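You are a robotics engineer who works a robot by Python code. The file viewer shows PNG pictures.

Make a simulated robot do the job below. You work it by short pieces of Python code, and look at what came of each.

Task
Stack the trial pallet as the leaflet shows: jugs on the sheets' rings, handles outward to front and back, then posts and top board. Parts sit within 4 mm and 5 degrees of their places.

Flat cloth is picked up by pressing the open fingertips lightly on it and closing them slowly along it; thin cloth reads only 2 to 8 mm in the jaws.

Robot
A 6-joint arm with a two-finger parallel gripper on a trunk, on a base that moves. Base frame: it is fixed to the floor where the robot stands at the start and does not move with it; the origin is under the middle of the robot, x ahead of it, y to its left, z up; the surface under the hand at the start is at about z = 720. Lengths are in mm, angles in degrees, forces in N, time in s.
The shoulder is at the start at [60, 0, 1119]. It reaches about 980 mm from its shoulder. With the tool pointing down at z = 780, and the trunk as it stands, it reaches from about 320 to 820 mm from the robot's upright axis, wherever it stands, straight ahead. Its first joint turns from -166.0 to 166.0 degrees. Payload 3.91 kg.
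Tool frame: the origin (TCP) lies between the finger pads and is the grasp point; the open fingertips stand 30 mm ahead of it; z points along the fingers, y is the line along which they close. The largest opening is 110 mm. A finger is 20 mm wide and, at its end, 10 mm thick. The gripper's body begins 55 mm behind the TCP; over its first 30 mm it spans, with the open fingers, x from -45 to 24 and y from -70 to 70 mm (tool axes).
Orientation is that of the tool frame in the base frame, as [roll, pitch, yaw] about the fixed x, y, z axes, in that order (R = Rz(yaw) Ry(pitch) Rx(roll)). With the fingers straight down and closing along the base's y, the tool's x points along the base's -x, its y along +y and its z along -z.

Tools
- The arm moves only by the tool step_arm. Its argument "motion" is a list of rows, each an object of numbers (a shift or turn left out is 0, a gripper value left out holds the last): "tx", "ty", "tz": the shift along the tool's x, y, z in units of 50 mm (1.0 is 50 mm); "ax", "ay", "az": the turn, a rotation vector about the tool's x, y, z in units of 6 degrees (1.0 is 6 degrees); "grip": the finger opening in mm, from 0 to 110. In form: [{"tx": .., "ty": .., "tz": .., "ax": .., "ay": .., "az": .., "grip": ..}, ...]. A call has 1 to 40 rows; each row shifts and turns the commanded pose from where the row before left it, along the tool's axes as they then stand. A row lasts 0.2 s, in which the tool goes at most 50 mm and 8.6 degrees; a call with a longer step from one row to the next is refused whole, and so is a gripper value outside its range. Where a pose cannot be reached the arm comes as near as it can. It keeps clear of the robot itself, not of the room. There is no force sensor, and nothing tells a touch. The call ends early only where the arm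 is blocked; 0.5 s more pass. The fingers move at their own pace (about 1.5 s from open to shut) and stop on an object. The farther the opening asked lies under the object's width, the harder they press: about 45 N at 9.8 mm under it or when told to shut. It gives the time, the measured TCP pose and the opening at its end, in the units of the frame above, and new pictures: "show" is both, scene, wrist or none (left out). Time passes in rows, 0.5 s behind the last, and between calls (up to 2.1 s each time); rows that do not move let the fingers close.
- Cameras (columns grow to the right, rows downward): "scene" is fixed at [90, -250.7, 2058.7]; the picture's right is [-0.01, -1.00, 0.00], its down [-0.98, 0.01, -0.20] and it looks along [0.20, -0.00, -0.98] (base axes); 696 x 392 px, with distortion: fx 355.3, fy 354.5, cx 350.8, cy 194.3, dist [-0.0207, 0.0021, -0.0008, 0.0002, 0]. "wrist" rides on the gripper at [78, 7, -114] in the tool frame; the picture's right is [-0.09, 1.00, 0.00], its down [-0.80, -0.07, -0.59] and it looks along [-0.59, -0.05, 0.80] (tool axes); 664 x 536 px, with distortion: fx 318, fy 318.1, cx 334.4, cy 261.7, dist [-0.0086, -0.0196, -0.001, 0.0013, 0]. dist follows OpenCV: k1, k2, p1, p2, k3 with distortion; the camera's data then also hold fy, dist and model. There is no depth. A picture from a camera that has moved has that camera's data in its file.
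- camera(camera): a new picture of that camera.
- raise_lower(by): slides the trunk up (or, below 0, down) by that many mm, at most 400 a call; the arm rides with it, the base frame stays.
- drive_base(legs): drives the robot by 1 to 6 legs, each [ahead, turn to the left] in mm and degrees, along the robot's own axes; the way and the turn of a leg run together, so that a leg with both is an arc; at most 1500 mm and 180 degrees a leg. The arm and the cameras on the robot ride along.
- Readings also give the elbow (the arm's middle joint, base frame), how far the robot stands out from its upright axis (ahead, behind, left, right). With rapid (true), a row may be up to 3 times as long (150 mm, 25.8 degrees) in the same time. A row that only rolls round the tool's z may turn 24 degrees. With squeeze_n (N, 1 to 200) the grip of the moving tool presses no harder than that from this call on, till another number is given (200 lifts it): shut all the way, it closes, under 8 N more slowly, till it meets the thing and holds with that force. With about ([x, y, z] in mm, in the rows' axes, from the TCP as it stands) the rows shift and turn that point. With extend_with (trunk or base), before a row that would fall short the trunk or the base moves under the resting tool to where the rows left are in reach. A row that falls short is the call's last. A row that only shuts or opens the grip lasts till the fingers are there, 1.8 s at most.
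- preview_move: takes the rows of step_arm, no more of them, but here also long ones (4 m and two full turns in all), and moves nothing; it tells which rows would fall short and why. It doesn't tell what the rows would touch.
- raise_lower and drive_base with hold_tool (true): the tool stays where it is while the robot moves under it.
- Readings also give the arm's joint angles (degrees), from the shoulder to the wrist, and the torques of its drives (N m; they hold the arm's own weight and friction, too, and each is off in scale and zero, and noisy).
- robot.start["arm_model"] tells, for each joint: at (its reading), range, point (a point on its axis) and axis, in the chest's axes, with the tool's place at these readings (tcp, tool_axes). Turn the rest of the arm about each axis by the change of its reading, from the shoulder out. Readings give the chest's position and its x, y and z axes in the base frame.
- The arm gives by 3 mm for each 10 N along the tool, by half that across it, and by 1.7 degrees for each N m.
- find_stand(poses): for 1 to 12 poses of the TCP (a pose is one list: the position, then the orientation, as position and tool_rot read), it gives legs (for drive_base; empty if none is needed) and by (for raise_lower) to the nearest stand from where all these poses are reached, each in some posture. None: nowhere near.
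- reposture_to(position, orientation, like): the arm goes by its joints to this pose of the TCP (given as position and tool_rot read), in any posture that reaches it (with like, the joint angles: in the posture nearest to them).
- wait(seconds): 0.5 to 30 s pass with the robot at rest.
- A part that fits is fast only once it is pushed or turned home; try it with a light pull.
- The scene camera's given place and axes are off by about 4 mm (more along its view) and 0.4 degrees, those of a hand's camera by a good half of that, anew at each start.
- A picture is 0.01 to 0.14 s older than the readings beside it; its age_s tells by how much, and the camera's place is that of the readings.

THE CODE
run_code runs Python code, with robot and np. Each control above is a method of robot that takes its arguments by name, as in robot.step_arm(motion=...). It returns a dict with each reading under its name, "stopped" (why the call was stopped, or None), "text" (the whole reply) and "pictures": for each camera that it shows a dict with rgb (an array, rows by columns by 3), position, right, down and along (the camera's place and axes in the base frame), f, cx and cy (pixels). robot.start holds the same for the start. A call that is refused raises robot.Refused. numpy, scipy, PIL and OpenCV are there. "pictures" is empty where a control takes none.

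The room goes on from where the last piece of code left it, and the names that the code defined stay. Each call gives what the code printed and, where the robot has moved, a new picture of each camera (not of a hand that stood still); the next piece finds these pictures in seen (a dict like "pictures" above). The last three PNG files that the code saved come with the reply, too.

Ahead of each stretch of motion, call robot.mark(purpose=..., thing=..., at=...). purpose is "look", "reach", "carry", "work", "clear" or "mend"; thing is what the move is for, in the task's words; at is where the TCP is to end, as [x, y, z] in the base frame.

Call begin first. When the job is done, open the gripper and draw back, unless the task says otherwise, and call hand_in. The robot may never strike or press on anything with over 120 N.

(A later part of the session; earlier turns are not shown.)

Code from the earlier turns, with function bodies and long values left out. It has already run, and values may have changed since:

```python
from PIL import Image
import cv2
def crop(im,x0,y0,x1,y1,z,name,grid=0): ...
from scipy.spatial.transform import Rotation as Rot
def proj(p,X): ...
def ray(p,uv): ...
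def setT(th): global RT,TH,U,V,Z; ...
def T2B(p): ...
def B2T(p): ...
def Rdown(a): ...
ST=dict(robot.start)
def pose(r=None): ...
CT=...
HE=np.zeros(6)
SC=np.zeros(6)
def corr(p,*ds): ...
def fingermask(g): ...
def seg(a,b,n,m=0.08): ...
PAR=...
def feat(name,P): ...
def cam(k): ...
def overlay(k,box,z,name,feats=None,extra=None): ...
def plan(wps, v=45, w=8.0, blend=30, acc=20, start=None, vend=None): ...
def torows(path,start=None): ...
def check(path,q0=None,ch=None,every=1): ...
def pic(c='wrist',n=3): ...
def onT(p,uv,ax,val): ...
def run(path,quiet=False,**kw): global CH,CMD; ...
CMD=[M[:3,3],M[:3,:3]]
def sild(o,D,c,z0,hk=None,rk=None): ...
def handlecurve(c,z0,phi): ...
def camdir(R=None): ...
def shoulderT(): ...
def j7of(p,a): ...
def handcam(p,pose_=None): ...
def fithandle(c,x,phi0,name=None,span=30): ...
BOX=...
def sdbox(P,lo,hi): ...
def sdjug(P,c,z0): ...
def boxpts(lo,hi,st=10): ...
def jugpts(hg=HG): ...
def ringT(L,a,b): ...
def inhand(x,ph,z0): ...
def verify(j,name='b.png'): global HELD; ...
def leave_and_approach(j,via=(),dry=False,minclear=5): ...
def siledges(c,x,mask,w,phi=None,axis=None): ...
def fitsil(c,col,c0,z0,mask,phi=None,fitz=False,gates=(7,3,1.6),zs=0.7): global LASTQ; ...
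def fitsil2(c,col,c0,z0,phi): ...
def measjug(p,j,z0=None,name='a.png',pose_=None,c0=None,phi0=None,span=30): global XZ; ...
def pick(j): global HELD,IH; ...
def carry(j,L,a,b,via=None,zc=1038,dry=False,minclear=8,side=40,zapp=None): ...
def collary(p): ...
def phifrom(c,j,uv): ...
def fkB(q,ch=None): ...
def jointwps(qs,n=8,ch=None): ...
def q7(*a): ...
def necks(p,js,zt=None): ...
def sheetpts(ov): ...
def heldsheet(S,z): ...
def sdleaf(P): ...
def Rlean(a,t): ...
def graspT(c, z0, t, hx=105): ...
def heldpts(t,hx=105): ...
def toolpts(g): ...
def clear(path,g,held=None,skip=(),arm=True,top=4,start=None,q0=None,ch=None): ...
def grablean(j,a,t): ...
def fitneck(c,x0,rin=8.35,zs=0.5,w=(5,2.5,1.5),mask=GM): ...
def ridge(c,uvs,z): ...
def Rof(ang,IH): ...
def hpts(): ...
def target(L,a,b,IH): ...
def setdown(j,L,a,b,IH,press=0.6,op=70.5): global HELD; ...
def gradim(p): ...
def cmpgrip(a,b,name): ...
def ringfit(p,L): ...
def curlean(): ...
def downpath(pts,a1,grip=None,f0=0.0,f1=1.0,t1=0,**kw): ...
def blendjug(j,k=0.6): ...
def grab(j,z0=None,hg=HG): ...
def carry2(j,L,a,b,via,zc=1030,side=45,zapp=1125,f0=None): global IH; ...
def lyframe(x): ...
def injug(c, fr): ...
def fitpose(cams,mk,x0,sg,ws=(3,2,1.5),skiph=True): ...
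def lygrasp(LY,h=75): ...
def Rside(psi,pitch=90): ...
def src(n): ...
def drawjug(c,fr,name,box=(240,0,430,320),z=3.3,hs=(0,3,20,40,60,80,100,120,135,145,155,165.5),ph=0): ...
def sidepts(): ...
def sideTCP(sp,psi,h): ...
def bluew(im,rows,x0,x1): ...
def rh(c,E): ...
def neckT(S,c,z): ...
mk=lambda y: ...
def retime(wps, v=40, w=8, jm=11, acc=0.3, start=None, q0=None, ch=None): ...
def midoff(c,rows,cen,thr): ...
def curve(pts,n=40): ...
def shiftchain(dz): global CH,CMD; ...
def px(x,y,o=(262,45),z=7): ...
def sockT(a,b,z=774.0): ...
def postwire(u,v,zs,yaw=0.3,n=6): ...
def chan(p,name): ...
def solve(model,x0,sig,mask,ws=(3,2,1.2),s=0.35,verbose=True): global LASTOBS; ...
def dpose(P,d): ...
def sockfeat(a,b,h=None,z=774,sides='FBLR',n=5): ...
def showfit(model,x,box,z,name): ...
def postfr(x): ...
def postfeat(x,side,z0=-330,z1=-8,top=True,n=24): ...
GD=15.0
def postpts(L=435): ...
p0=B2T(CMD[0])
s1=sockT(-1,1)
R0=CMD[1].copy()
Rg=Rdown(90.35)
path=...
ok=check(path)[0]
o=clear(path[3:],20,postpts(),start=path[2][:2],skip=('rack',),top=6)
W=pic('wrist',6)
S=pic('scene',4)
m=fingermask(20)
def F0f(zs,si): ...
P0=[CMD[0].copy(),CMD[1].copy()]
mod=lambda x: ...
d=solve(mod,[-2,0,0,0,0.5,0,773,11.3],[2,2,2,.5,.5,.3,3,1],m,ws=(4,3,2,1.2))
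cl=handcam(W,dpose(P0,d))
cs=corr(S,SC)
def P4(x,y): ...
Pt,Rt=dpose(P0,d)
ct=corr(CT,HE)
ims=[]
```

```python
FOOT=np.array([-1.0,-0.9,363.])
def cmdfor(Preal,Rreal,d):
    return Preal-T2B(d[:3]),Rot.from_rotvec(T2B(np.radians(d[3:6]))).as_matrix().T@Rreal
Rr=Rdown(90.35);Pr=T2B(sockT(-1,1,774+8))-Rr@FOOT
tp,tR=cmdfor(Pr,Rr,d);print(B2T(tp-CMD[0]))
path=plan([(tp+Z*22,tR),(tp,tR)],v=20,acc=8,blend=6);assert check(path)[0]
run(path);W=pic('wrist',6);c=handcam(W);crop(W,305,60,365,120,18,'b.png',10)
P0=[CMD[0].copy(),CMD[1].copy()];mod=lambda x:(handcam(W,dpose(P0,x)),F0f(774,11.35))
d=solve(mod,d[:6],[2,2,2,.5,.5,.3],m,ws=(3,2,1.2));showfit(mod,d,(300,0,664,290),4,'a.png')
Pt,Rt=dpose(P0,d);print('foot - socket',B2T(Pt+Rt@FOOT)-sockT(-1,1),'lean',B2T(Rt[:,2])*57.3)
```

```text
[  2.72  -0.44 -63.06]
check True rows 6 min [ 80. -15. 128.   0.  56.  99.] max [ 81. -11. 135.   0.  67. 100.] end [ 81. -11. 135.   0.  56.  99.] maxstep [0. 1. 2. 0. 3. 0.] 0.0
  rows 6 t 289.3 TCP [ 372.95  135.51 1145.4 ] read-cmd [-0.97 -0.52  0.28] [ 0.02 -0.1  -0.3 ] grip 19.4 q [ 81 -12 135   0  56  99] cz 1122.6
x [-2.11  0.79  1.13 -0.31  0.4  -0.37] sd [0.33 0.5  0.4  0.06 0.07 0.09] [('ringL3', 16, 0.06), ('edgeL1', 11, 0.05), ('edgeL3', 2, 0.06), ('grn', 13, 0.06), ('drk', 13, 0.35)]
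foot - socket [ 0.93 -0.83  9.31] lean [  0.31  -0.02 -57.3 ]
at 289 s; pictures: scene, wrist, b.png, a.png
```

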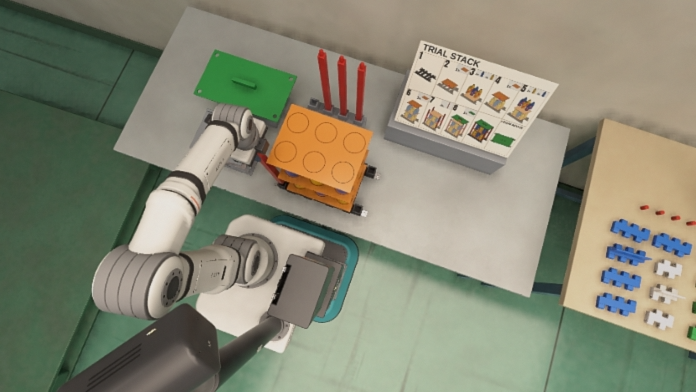

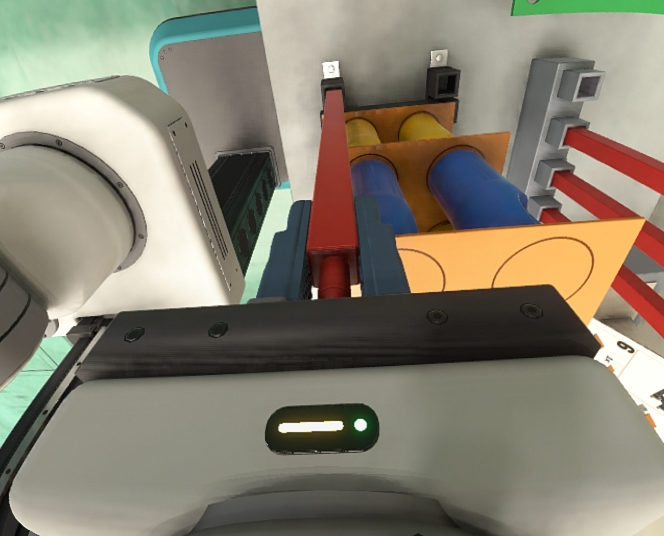

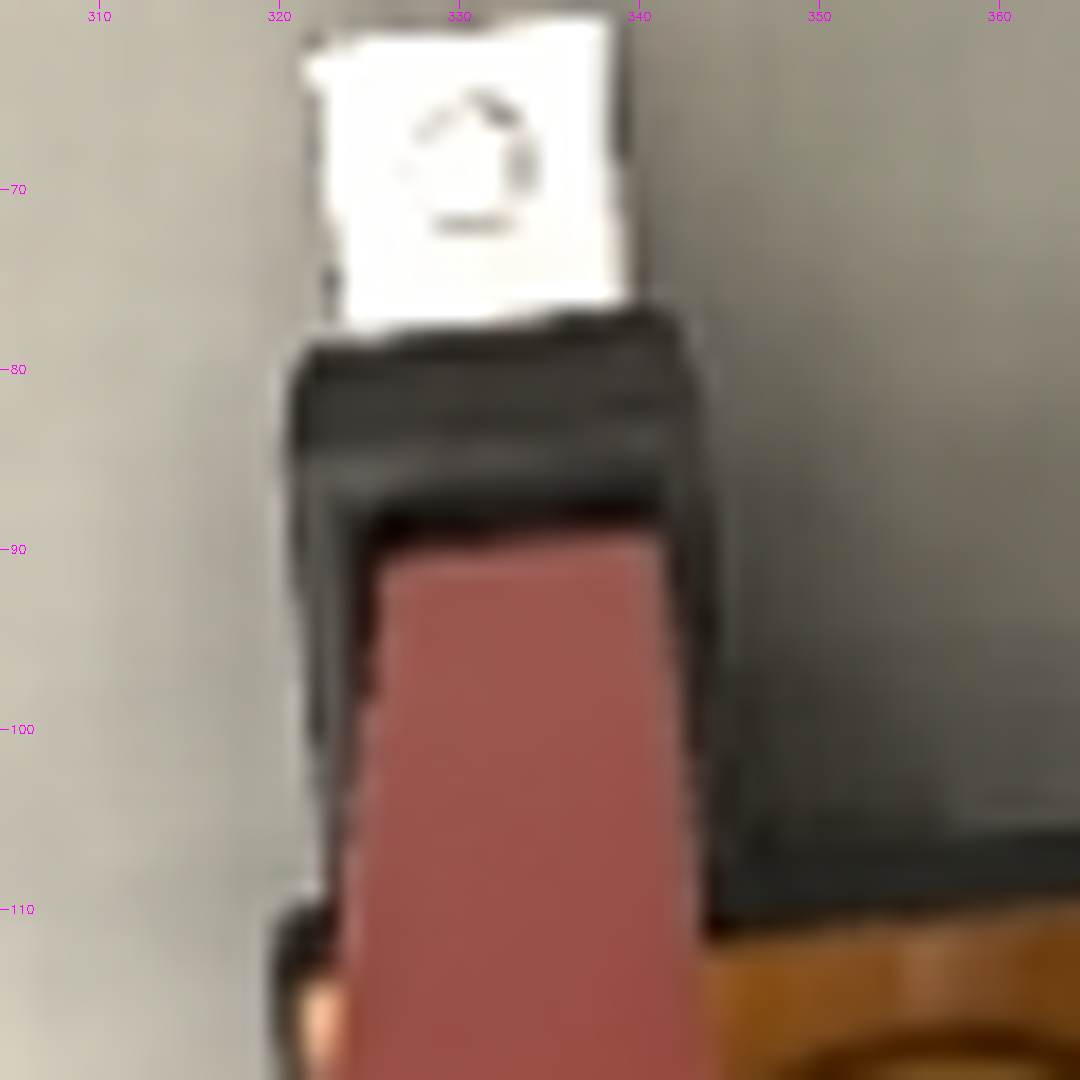

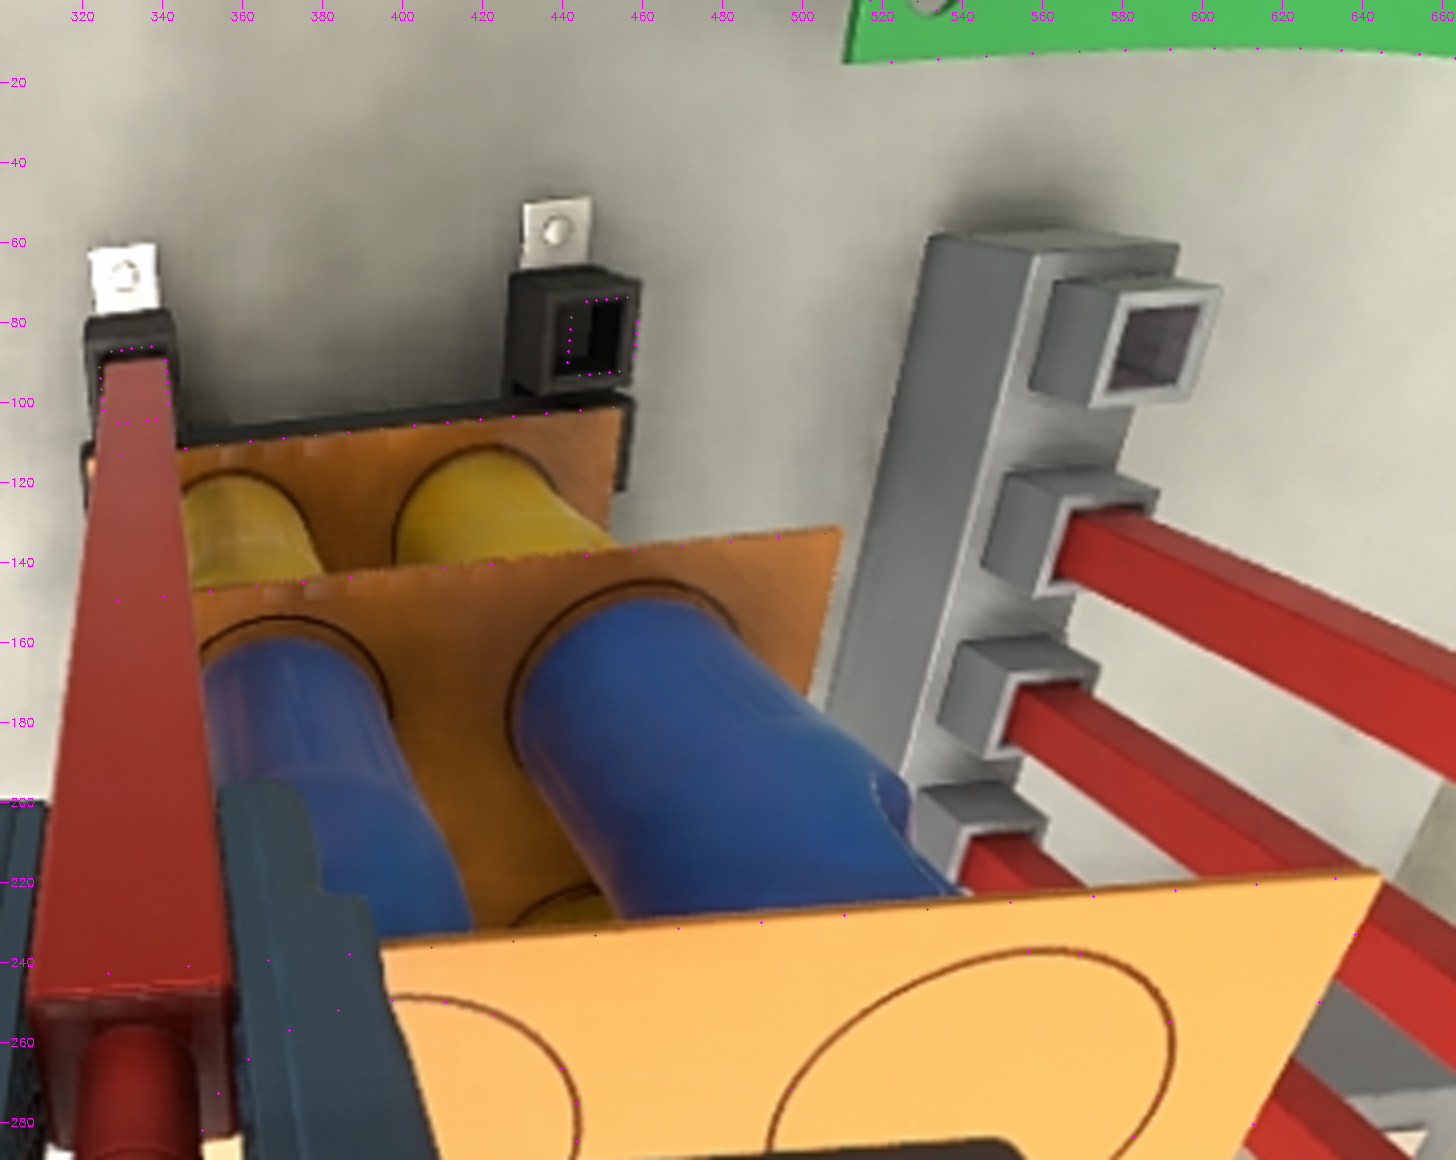

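```python
Rn=Rot.from_euler('z',0.3,degrees=True).as_matrix()@CMD[1];p0=CMD[0]+T2B([-1.1,0.7,0])
path=plan([(p0-Z*5,Rn),(p0-Z*16.3,Rn)],v=6,acc=5,blend=1);assert check(path)[0]
tq0=np.array(ST['joint torques']);Wa=W
run(path);W=pic('wrist',6);crop(W,305,60,365,120,18,'b.png',10);print(np.array(ST['joint torques'])-tq0)
P0=[CMD[0].copy(),CMD[1].copy()];d=solve(mod,d[:6],[2,2,2,.5,.5,.3],m,ws=(3,2,1.2))
Pt,Rt=dpose(P0,d);print('foot - socket',B2T(Pt+Rt@FOOT)-sockT(-1,1),'lean',B2T(Rt[:,2])*57.3);cmpgrip(Wa,W,'a.png')
```

```text
check True rows 4 min [ 80. -11. 135.   0.  53.  99.] max [ 81. -10. 137.   0.  55.  99.] end [ 80. -10. 137.   0.  53.  99.] maxstep [0. 0. 1. 0. 1. 0.] 0.0
  rows 4 t 290.3 TCP [ 372.42  136.38 1129.6 ] read-cmd [-0.11 -0.27  0.72] [ 0.22 -0.19 -0.16] grip 19.4 q [ 80 -10 136   0  53  99] cz 1122.6
[ 0.7   0.04  0.05  0.37  0.04 -0.14 -0.05]
x [-1.81  1.44  1.43 -0.39  0.45 -0.19] sd [0.49 0.6  0.39 0.07 0.08 0.1 ] [('ringL3', 13, 0.08), ('edgeL1', 12, 0.07), ('edgeL3', 3, 0.07), ('grn', 12, 0.06), ('grn', 1, 0.69), ('drk', 13, 0.43)]
foot - socket [-0.06  0.31 -6.57] lean [  0.28  -0.05 -57.3 ]
at 290 s; pictures: scene, wrist, b.png, a.png
```

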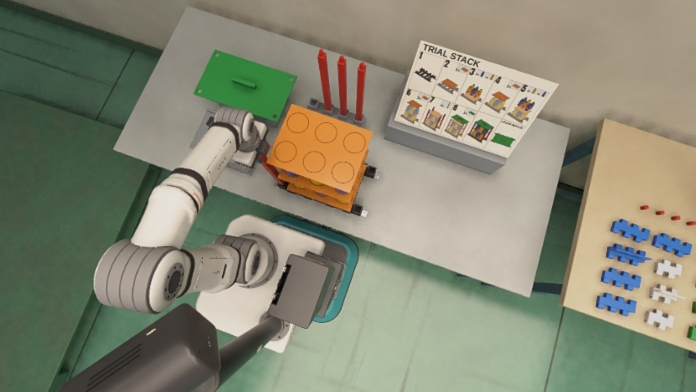

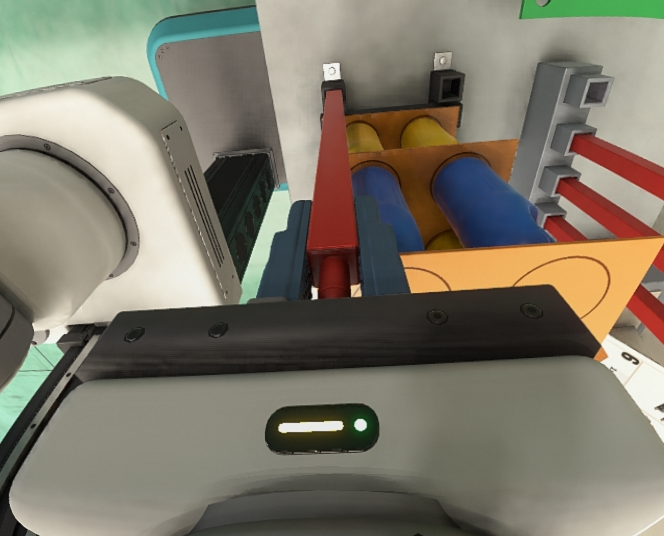

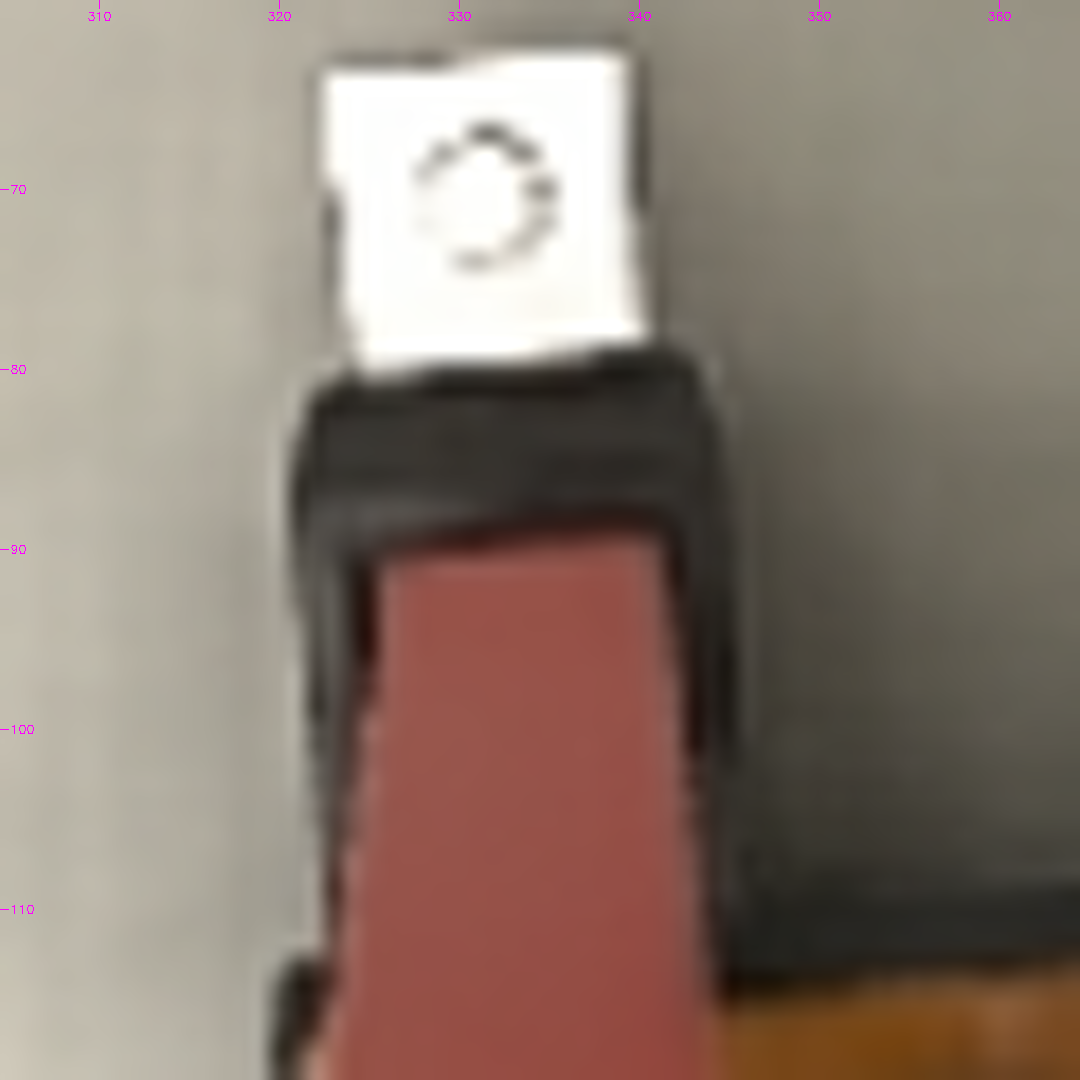

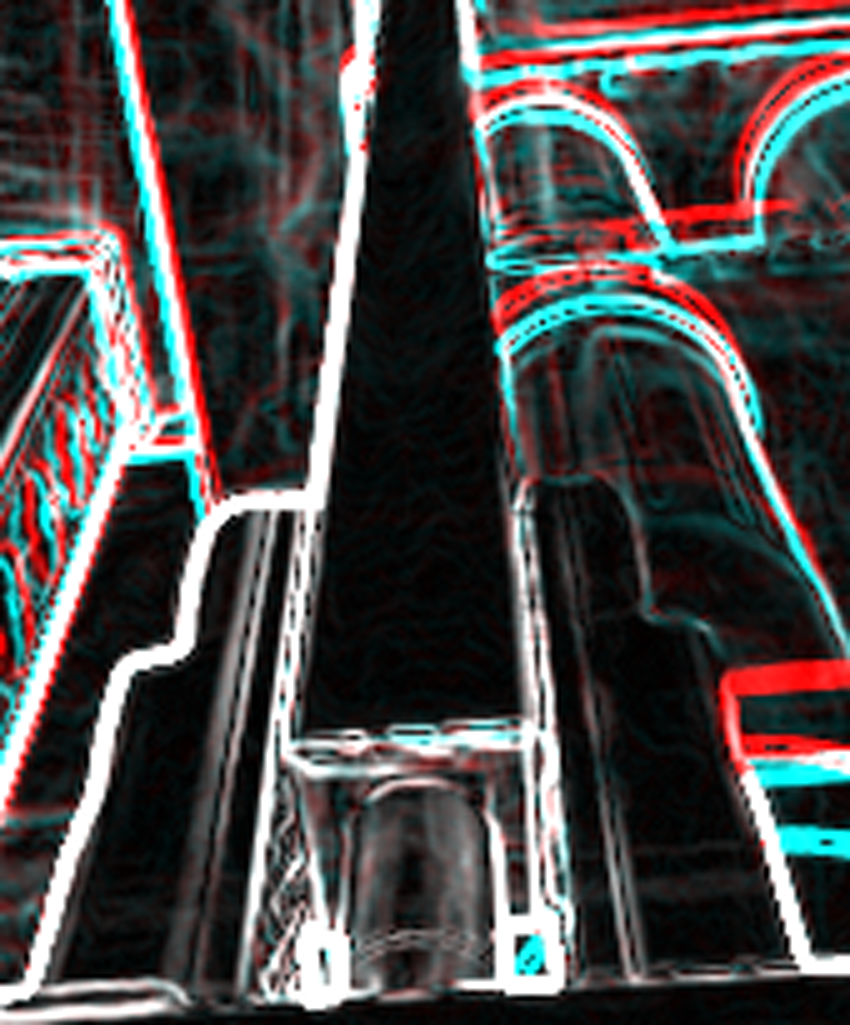

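```python
tq0=np.array(ST['joint torques']);Wa=W
path=plan([(CMD[0]+T2B([0.15,0,-27.0]),CMD[1])],v=10,acc=6,vend=3);assert check(path)[0]
run(path);W=pic('wrist',6);print(np.array(ST['joint torques'])-tq0)
P0=[CMD[0].copy(),CMD[1].copy()];d=solve(mod,d[:6],[2,2,3,.5,.5,.3],m,ws=(4,3,2,1.2))
Pt,Rt=dpose(P0,d);print('TCP',B2T(Pt),'foot - socket',B2T(Pt+Rt@FOOT)-sockT(-1,1),'lean',B2T(Rt[:,2])*57.3);cmpgrip(Wa,W,'a.png')
```

```text
check True rows 5 min [ 80. -10. 137.   0.  48.  99.] max [ 81.  -8. 139.   0.  52.  99.] end [ 81.  -8. 139.   0.  48.  99.] maxstep [0. 1. 1. 0. 1. 0.] 0.0
  rows 5 t 291.6 TCP [ 372.86  136.33 1101.7 ] read-cmd [ 0.2  -0.31 -0.3 ] [ 0.07 -0.06 -0.03] grip 19.4 q [ 80  -8 139   0  48  99] cz 1122.6
[-0.74 -0.33  0.09  0.19 -0.02  0.14  0.01]
x [-1.66  0.13 -2.12 -0.42 -0.33 -0.03] sd [0.67 0.78 0.29 0.1  0.11 0.11] [('ringL3', 9, 0.16), ('edgeL1', 9, 0.06), ('edgeL3', 3, 0.2), ('grn', 10, 0.05), ('drk', 19, 0.56), ('drk', 1, 0.16)]
TCP [ 371.06  136.71 1099.8 ] foot - socket [  5.34  -1.15 -37.15] lean [  1.08  -0.07 -57.29]
at 292 s; pictures: scene, wrist, a.png
```

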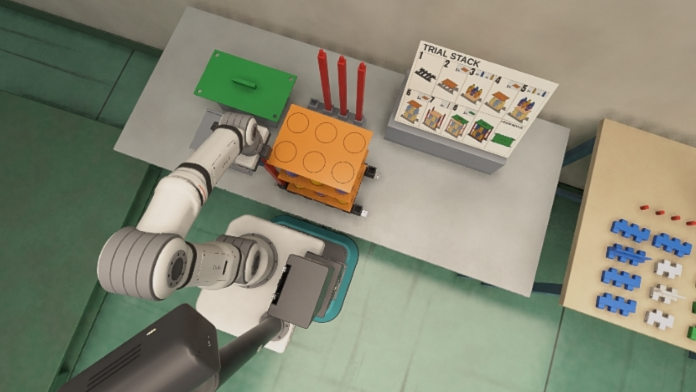

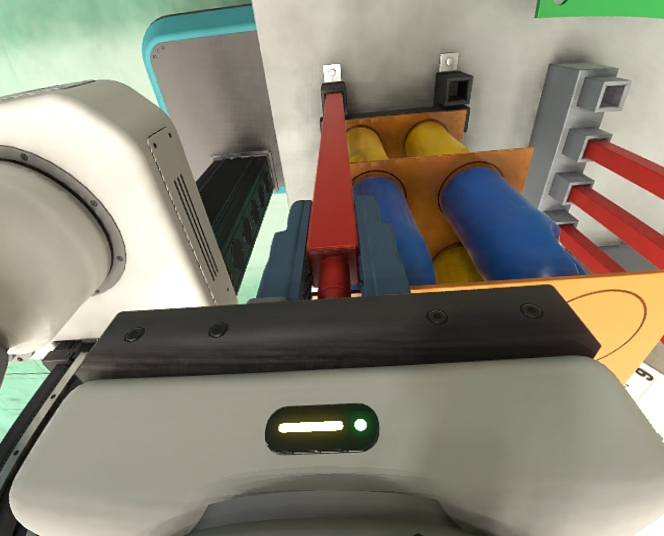

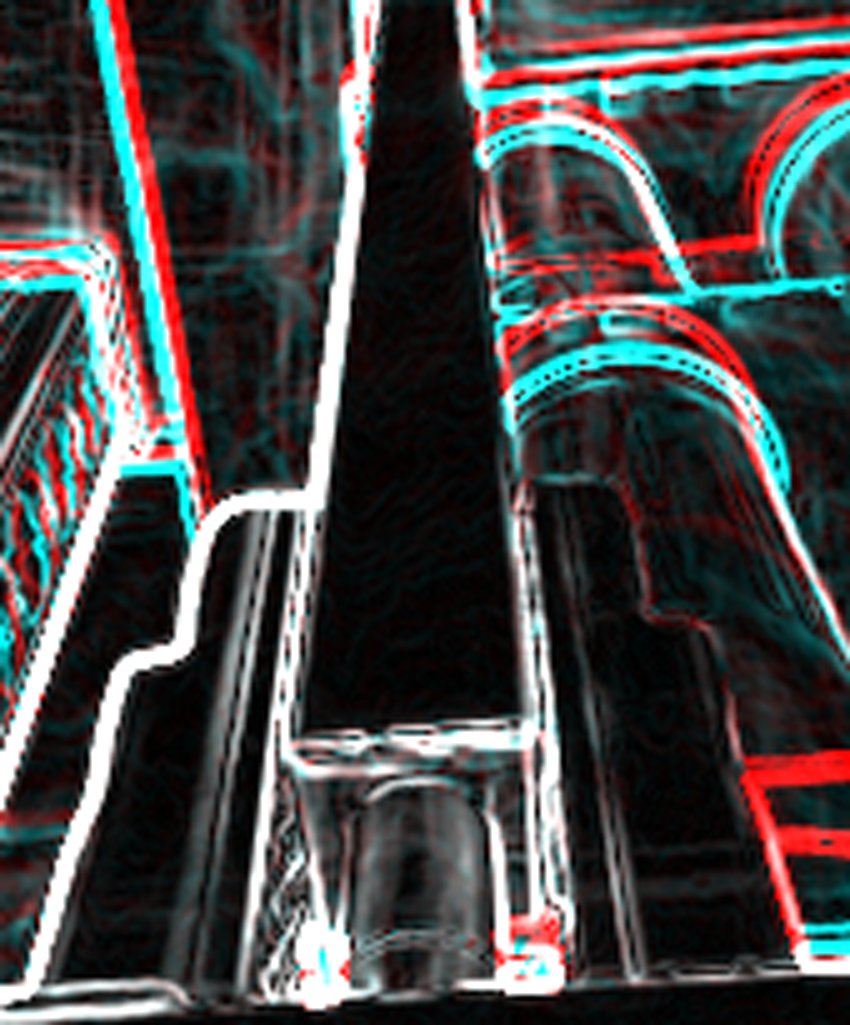

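```python
tq1=np.array(ST['joint torques']);Wa=W
path=plan([(CMD[0]-Z*5,CMD[1])],v=3,acc=3);run(path);W=pic('wrist',6);print(np.array(ST['joint torques'])-tq1,np.array(ST['joint torques'])-tq0)
A=crop(Wa,370,250,664,330,4,'a.png');B=crop(W,370,250,664,330,4,'a.png');Image.fromarray(np.vstack([A,B])).save('b.png');cmpgrip(Wa,W,'a.png')
```

```text
rows 3 t 292.7 TCP [ 372.74  137.24 1097.5 ] read-cmd [0.02 0.66 0.58] [ 0.06 -0.05 -0.03] grip 19.4 q [ 80  -7 140   0  47  99] cz 1122.6
[-0.03 -0.39 -0.15  0.78  0.13 -0.18 -0.05] [-0.77 -0.72 -0.06  0.97  0.11 -0.04 -0.04]
at 293 s; pictures: scene, wrist, b.png, a.png
```

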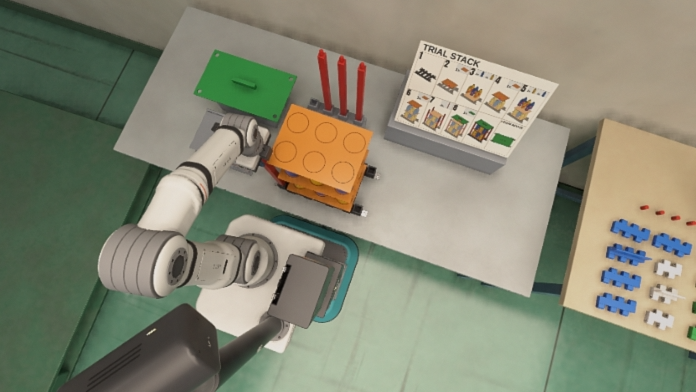

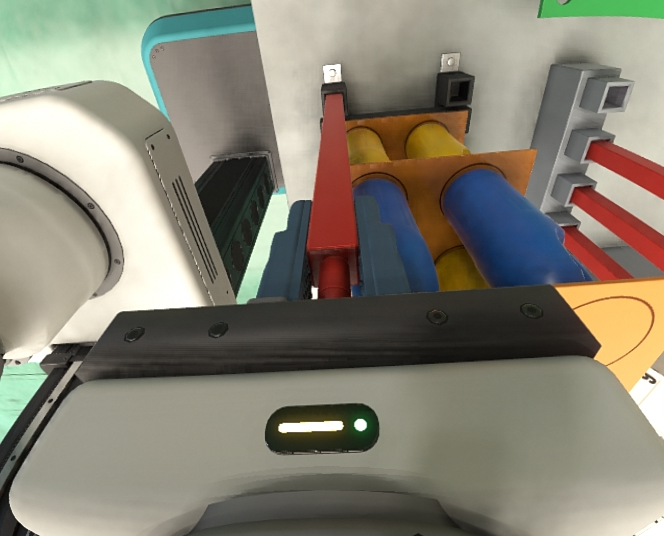

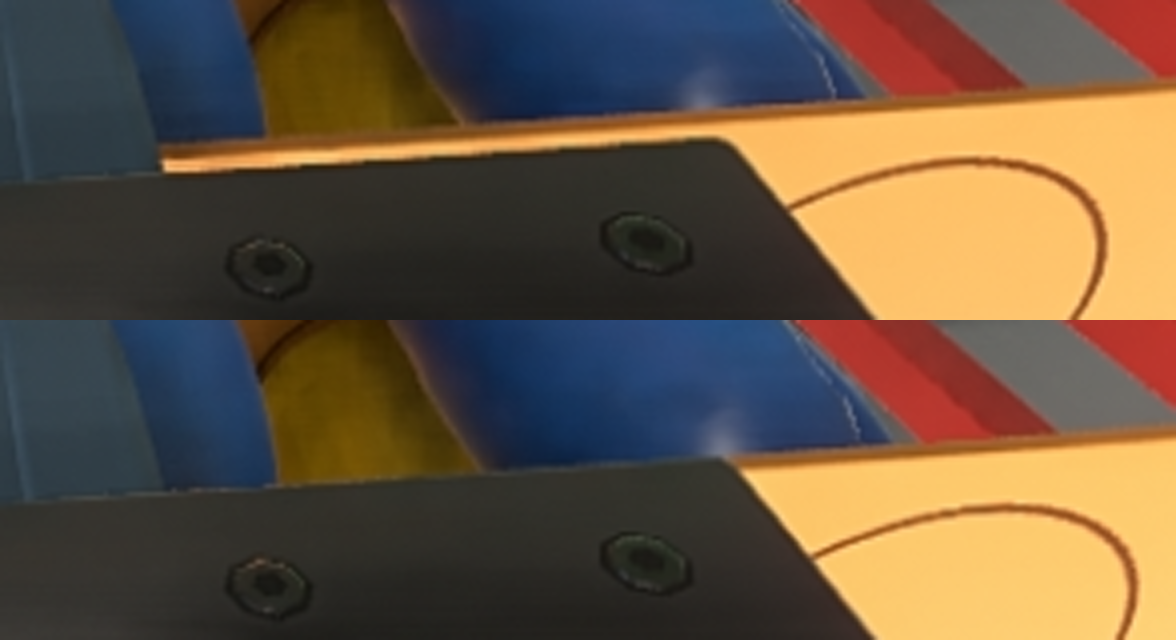

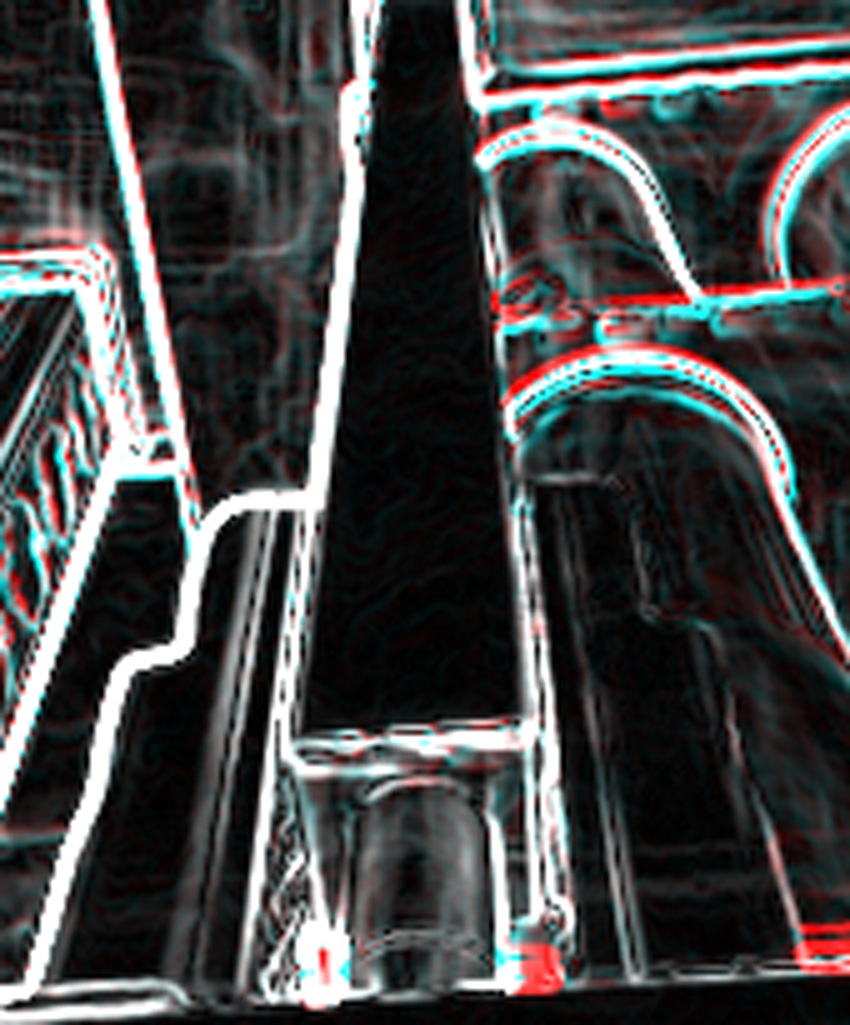

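```python
tq2=np.array(ST['joint torques']);Wa=W
path=plan([(CMD[0]-Z*4,CMD[1])],v=3,acc=3);run(path);W=pic('wrist',6);print(np.array(ST['joint torques'])-tq2,np.array(ST['joint torques'])-tq0)
A=crop(Wa,370,250,664,330,4,'a.png');B=crop(W,370,250,664,330,4,'a.png');Image.fromarray(np.vstack([A,B])).save('b.png');cmpgrip(Wa,W,'a.png')
```

```text
rows 3 t 293.5 TCP [ 372.97  136.05 1093.3 ] read-cmd [ 0.24 -0.69  0.27] [ 0.04 -0.14 -0.02] grip 19.4 q [ 80  -7 140   0  46  99] cz 1122.6
[ 0.81 -0.23  0.09 -0.04 -0.12  0.03  0.09] [ 0.04 -0.95  0.03  0.93 -0.01 -0.01  0.05]
at 294 s; pictures: scene, wrist, b.png, a.png
```

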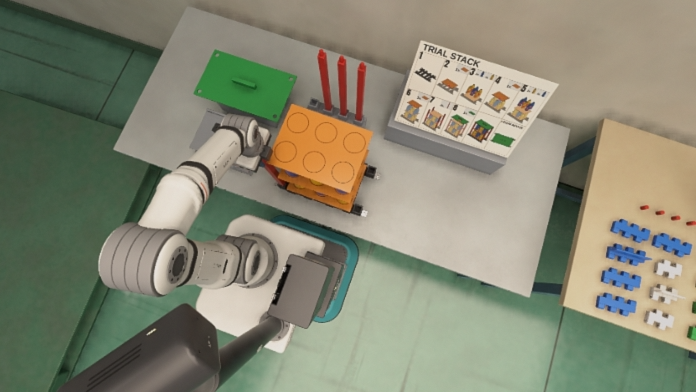

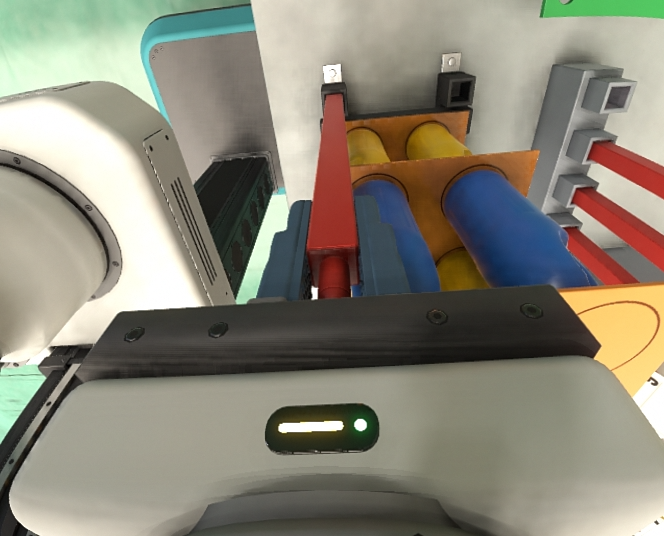

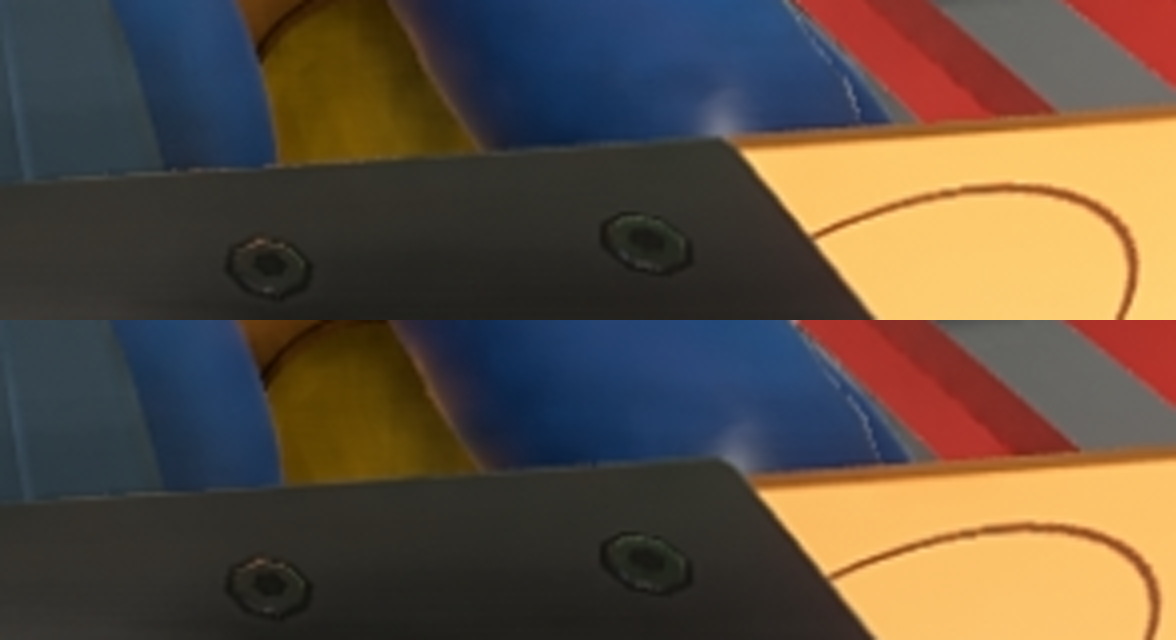

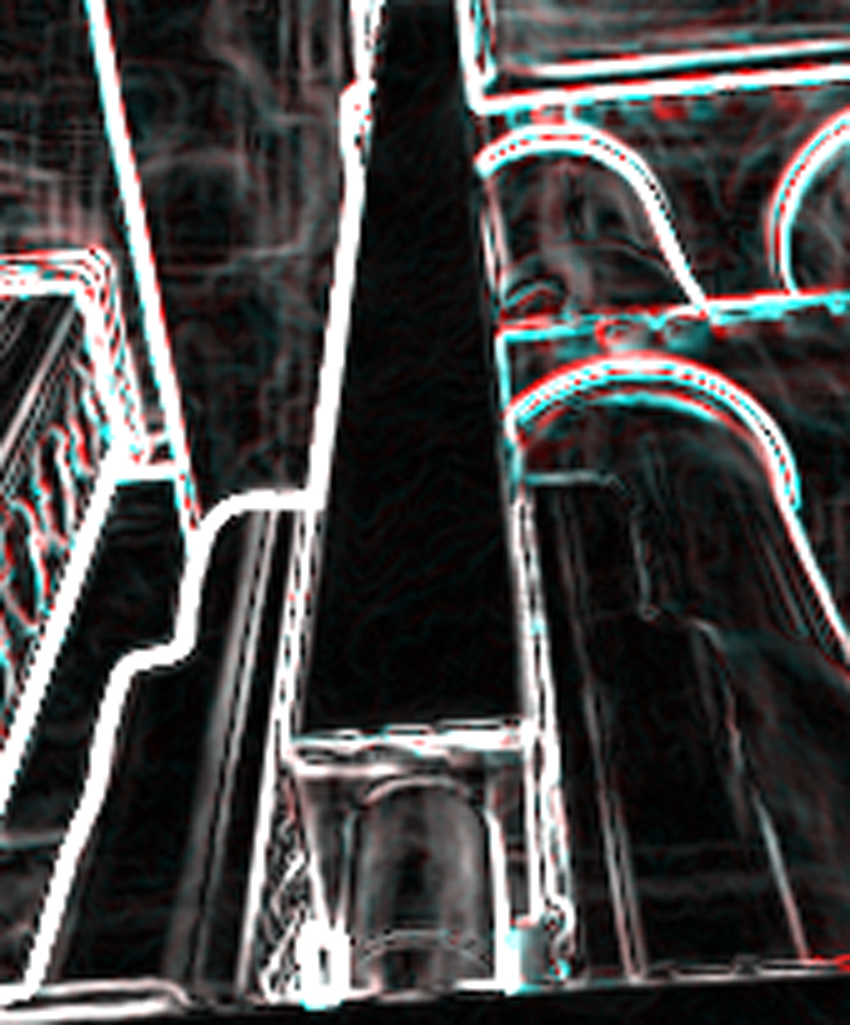

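```python
W=pic('wrist',12)
def F1f():return [('ringL3',)+feat('ringL3',PAR),('edgeL1',)+feat('edgeL1:L',PAR),('edgeL2',)+feat('edgeL2:L',PAR),('grn',)+feat('board',PAR),('grn',)+feat('holes',PAR)]
P0=[CMD[0].copy(),CMD[1].copy()];mod=lambda x:(handcam(W,dpose(P0,x)),F1f())
d=solve(mod,[-1.8,1.2,1,-.35,.45,-.1],[.7,1,2,.15,.1,.2],m,ws=(3,2,1.2));cl=handcam(W,dpose(P0,d));print(B2T(dpose(P0,d)[0]))
g_=dict(cl);g_['rgb']=(np.clip(W['rgb']/110.,0,1)**0.6*255).astype(np.uint8)
A=crop(g_,430,62,485,115,18,'a.png',5)
im=A.copy()
for z,col in ((774,(255,0,255)),(744,(0,255,0)),(734,(0,255,255)),(724,(255,255,0))):
    for a in proj(cl,sockfeat(1,1,11.4,z,'FBLR' if z==774 else 'BR')[0]):cv2.circle(im,(int((a[0]-430+.5)*18),int((a[1]-62+.5)*18)),3,col,-1)
Image.fromarray(im).save('a.png')
c0=cam('W0');g_=dict(c0);g_['rgb']=(np.clip(c0['rgb']/110.,0,1)**0.6*255).astype(np.uint8);uv=proj(c0,T2B(sockT(1,1))[None])[0].astype(int)-22
im=crop(g_,uv[0],uv[1],uv[0]+44,uv[1]+44,20,'b.png',5)
for z,col in ((774,(255,0,255)),(744,(0,255,0)),(734,(0,255,255)),(724,(255,255,0))):
    for a in proj(c0,sockfeat(1,1,11.4,z,'FBLR' if z==774 else 'BR')[0]):cv2.circle(im,(int((a[0]-uv[0]+.5)*20),int((a[1]-uv[1]+.5)*20)),3,col,-1)
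Image.fromarray(im).save('b.png')
```

```text
x [-2.22  0.12  0.55 -0.4   0.46 -0.12] sd [0.45 0.52 0.4  0.07 0.1  0.1 ] [('ringL3', 9, 0.07), ('edgeL1', 10, 0.09), ('grn', 9, 0.07)]
[ 370.57  136.72 1093.62]
at 294 s; pictures: a.png, b.png
```

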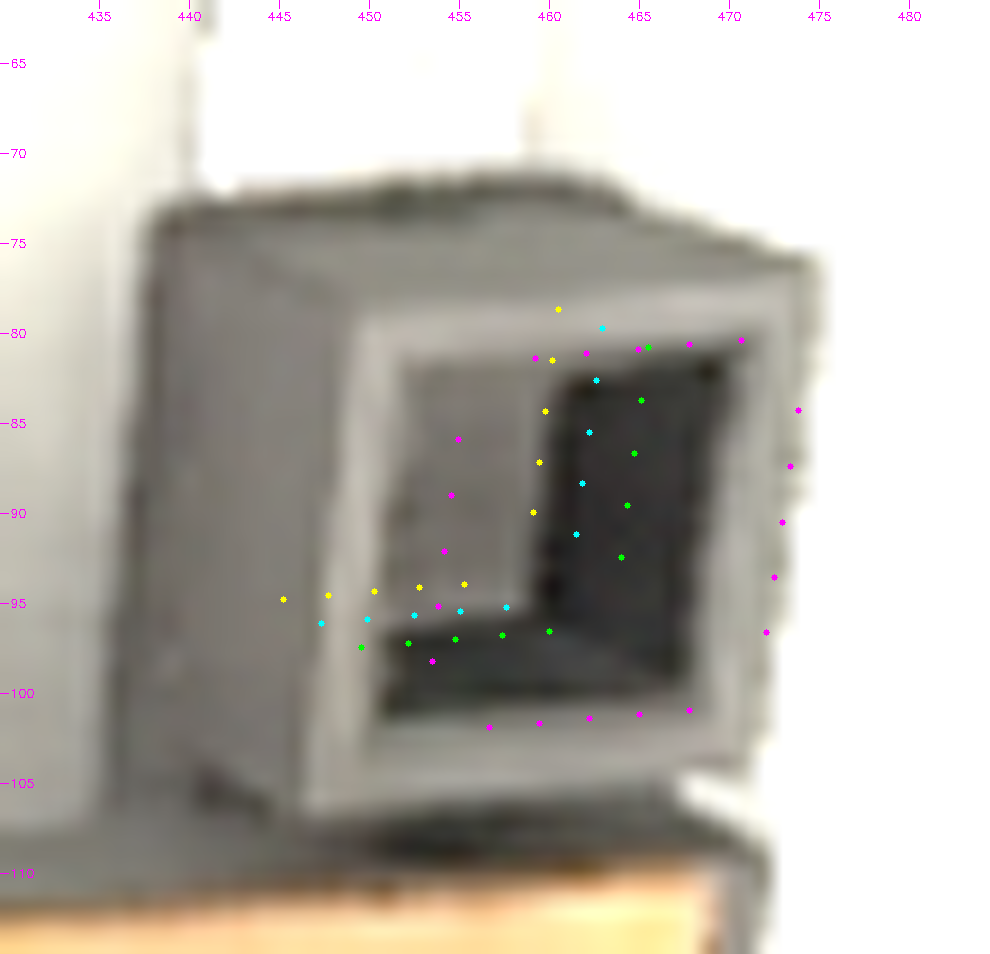

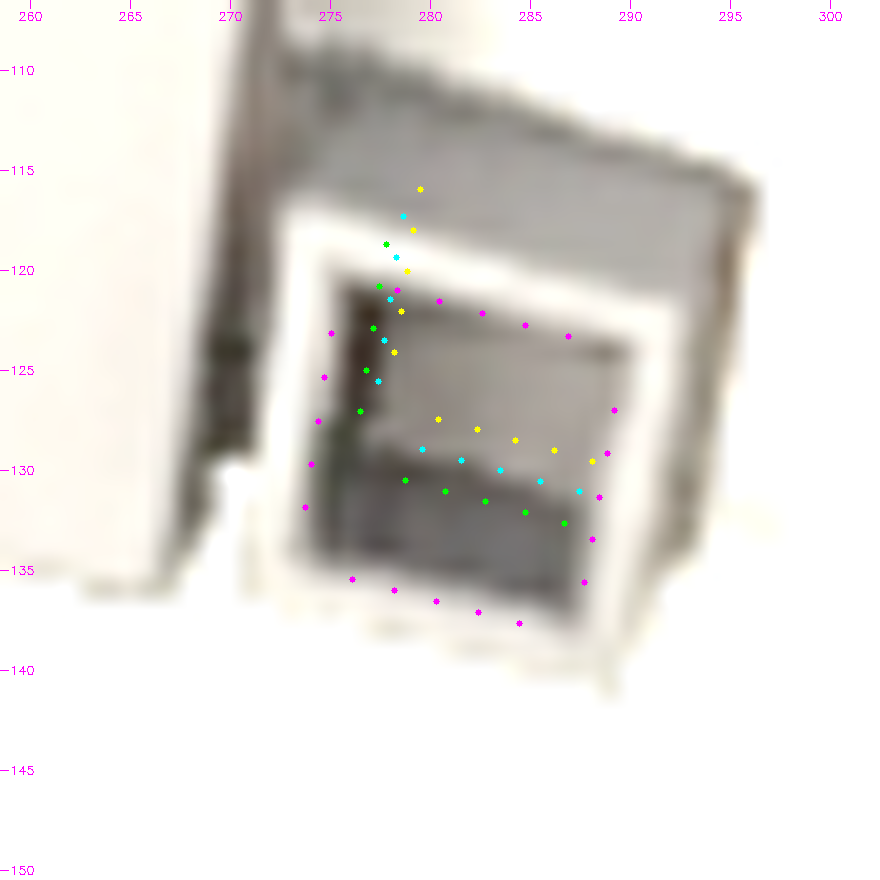

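```python
tq3=np.array(ST['joint torques']);Wa=W;za=B2T(dpose(P0,d)[0])[2]
path=plan([(CMD[0]-Z*6,CMD[1])],v=4,acc=4);run(path);W=pic('wrist',6);print(np.array(ST['joint torques'])-tq3,np.array(ST['joint torques'])-tq0)
P0=[CMD[0].copy(),CMD[1].copy()];d=solve(mod,d+[0,0,1,0,0,0],[.7,1,3,.15,.1,.2],m,ws=(5,3,2,1.2));print(B2T(dpose(P0,d)[0]),za)
A=crop(Wa,370,250,664,330,4,'a.png');B=crop(W,370,250,664,330,4,'a.png');Image.fromarray(np.vstack([A,B])).save('b.png');cmpgrip(Wa,W,'a.png')
```

```text
rows 3 t 294.3 TCP [ 372.66  134.86 1093.6 ] read-cmd [-0.13 -1.74  6.53] [ 0.04  0.18 -0.02] grip 19.4 q [ 80  -6 140   0  46  99] cz 1122.8
[-0.31  4.06 -0.02  3.93  0.03 -0.07 -0.03] [-0.27  3.11  0.01  4.86  0.02 -0.08  0.02]
x [-1.5   0.79  4.67 -0.4   0.45 -0.09] sd [0.46 0.52 0.4  0.07 0.1  0.09] [('ringL3', 9, 0.16), ('edgeL1', 12, 0.06), ('grn', 9, 0.06)]
[ 371.23  137.06 1092.98] 1093.6235481934718
at 294 s; pictures: scene, wrist, b.png, a.png
```

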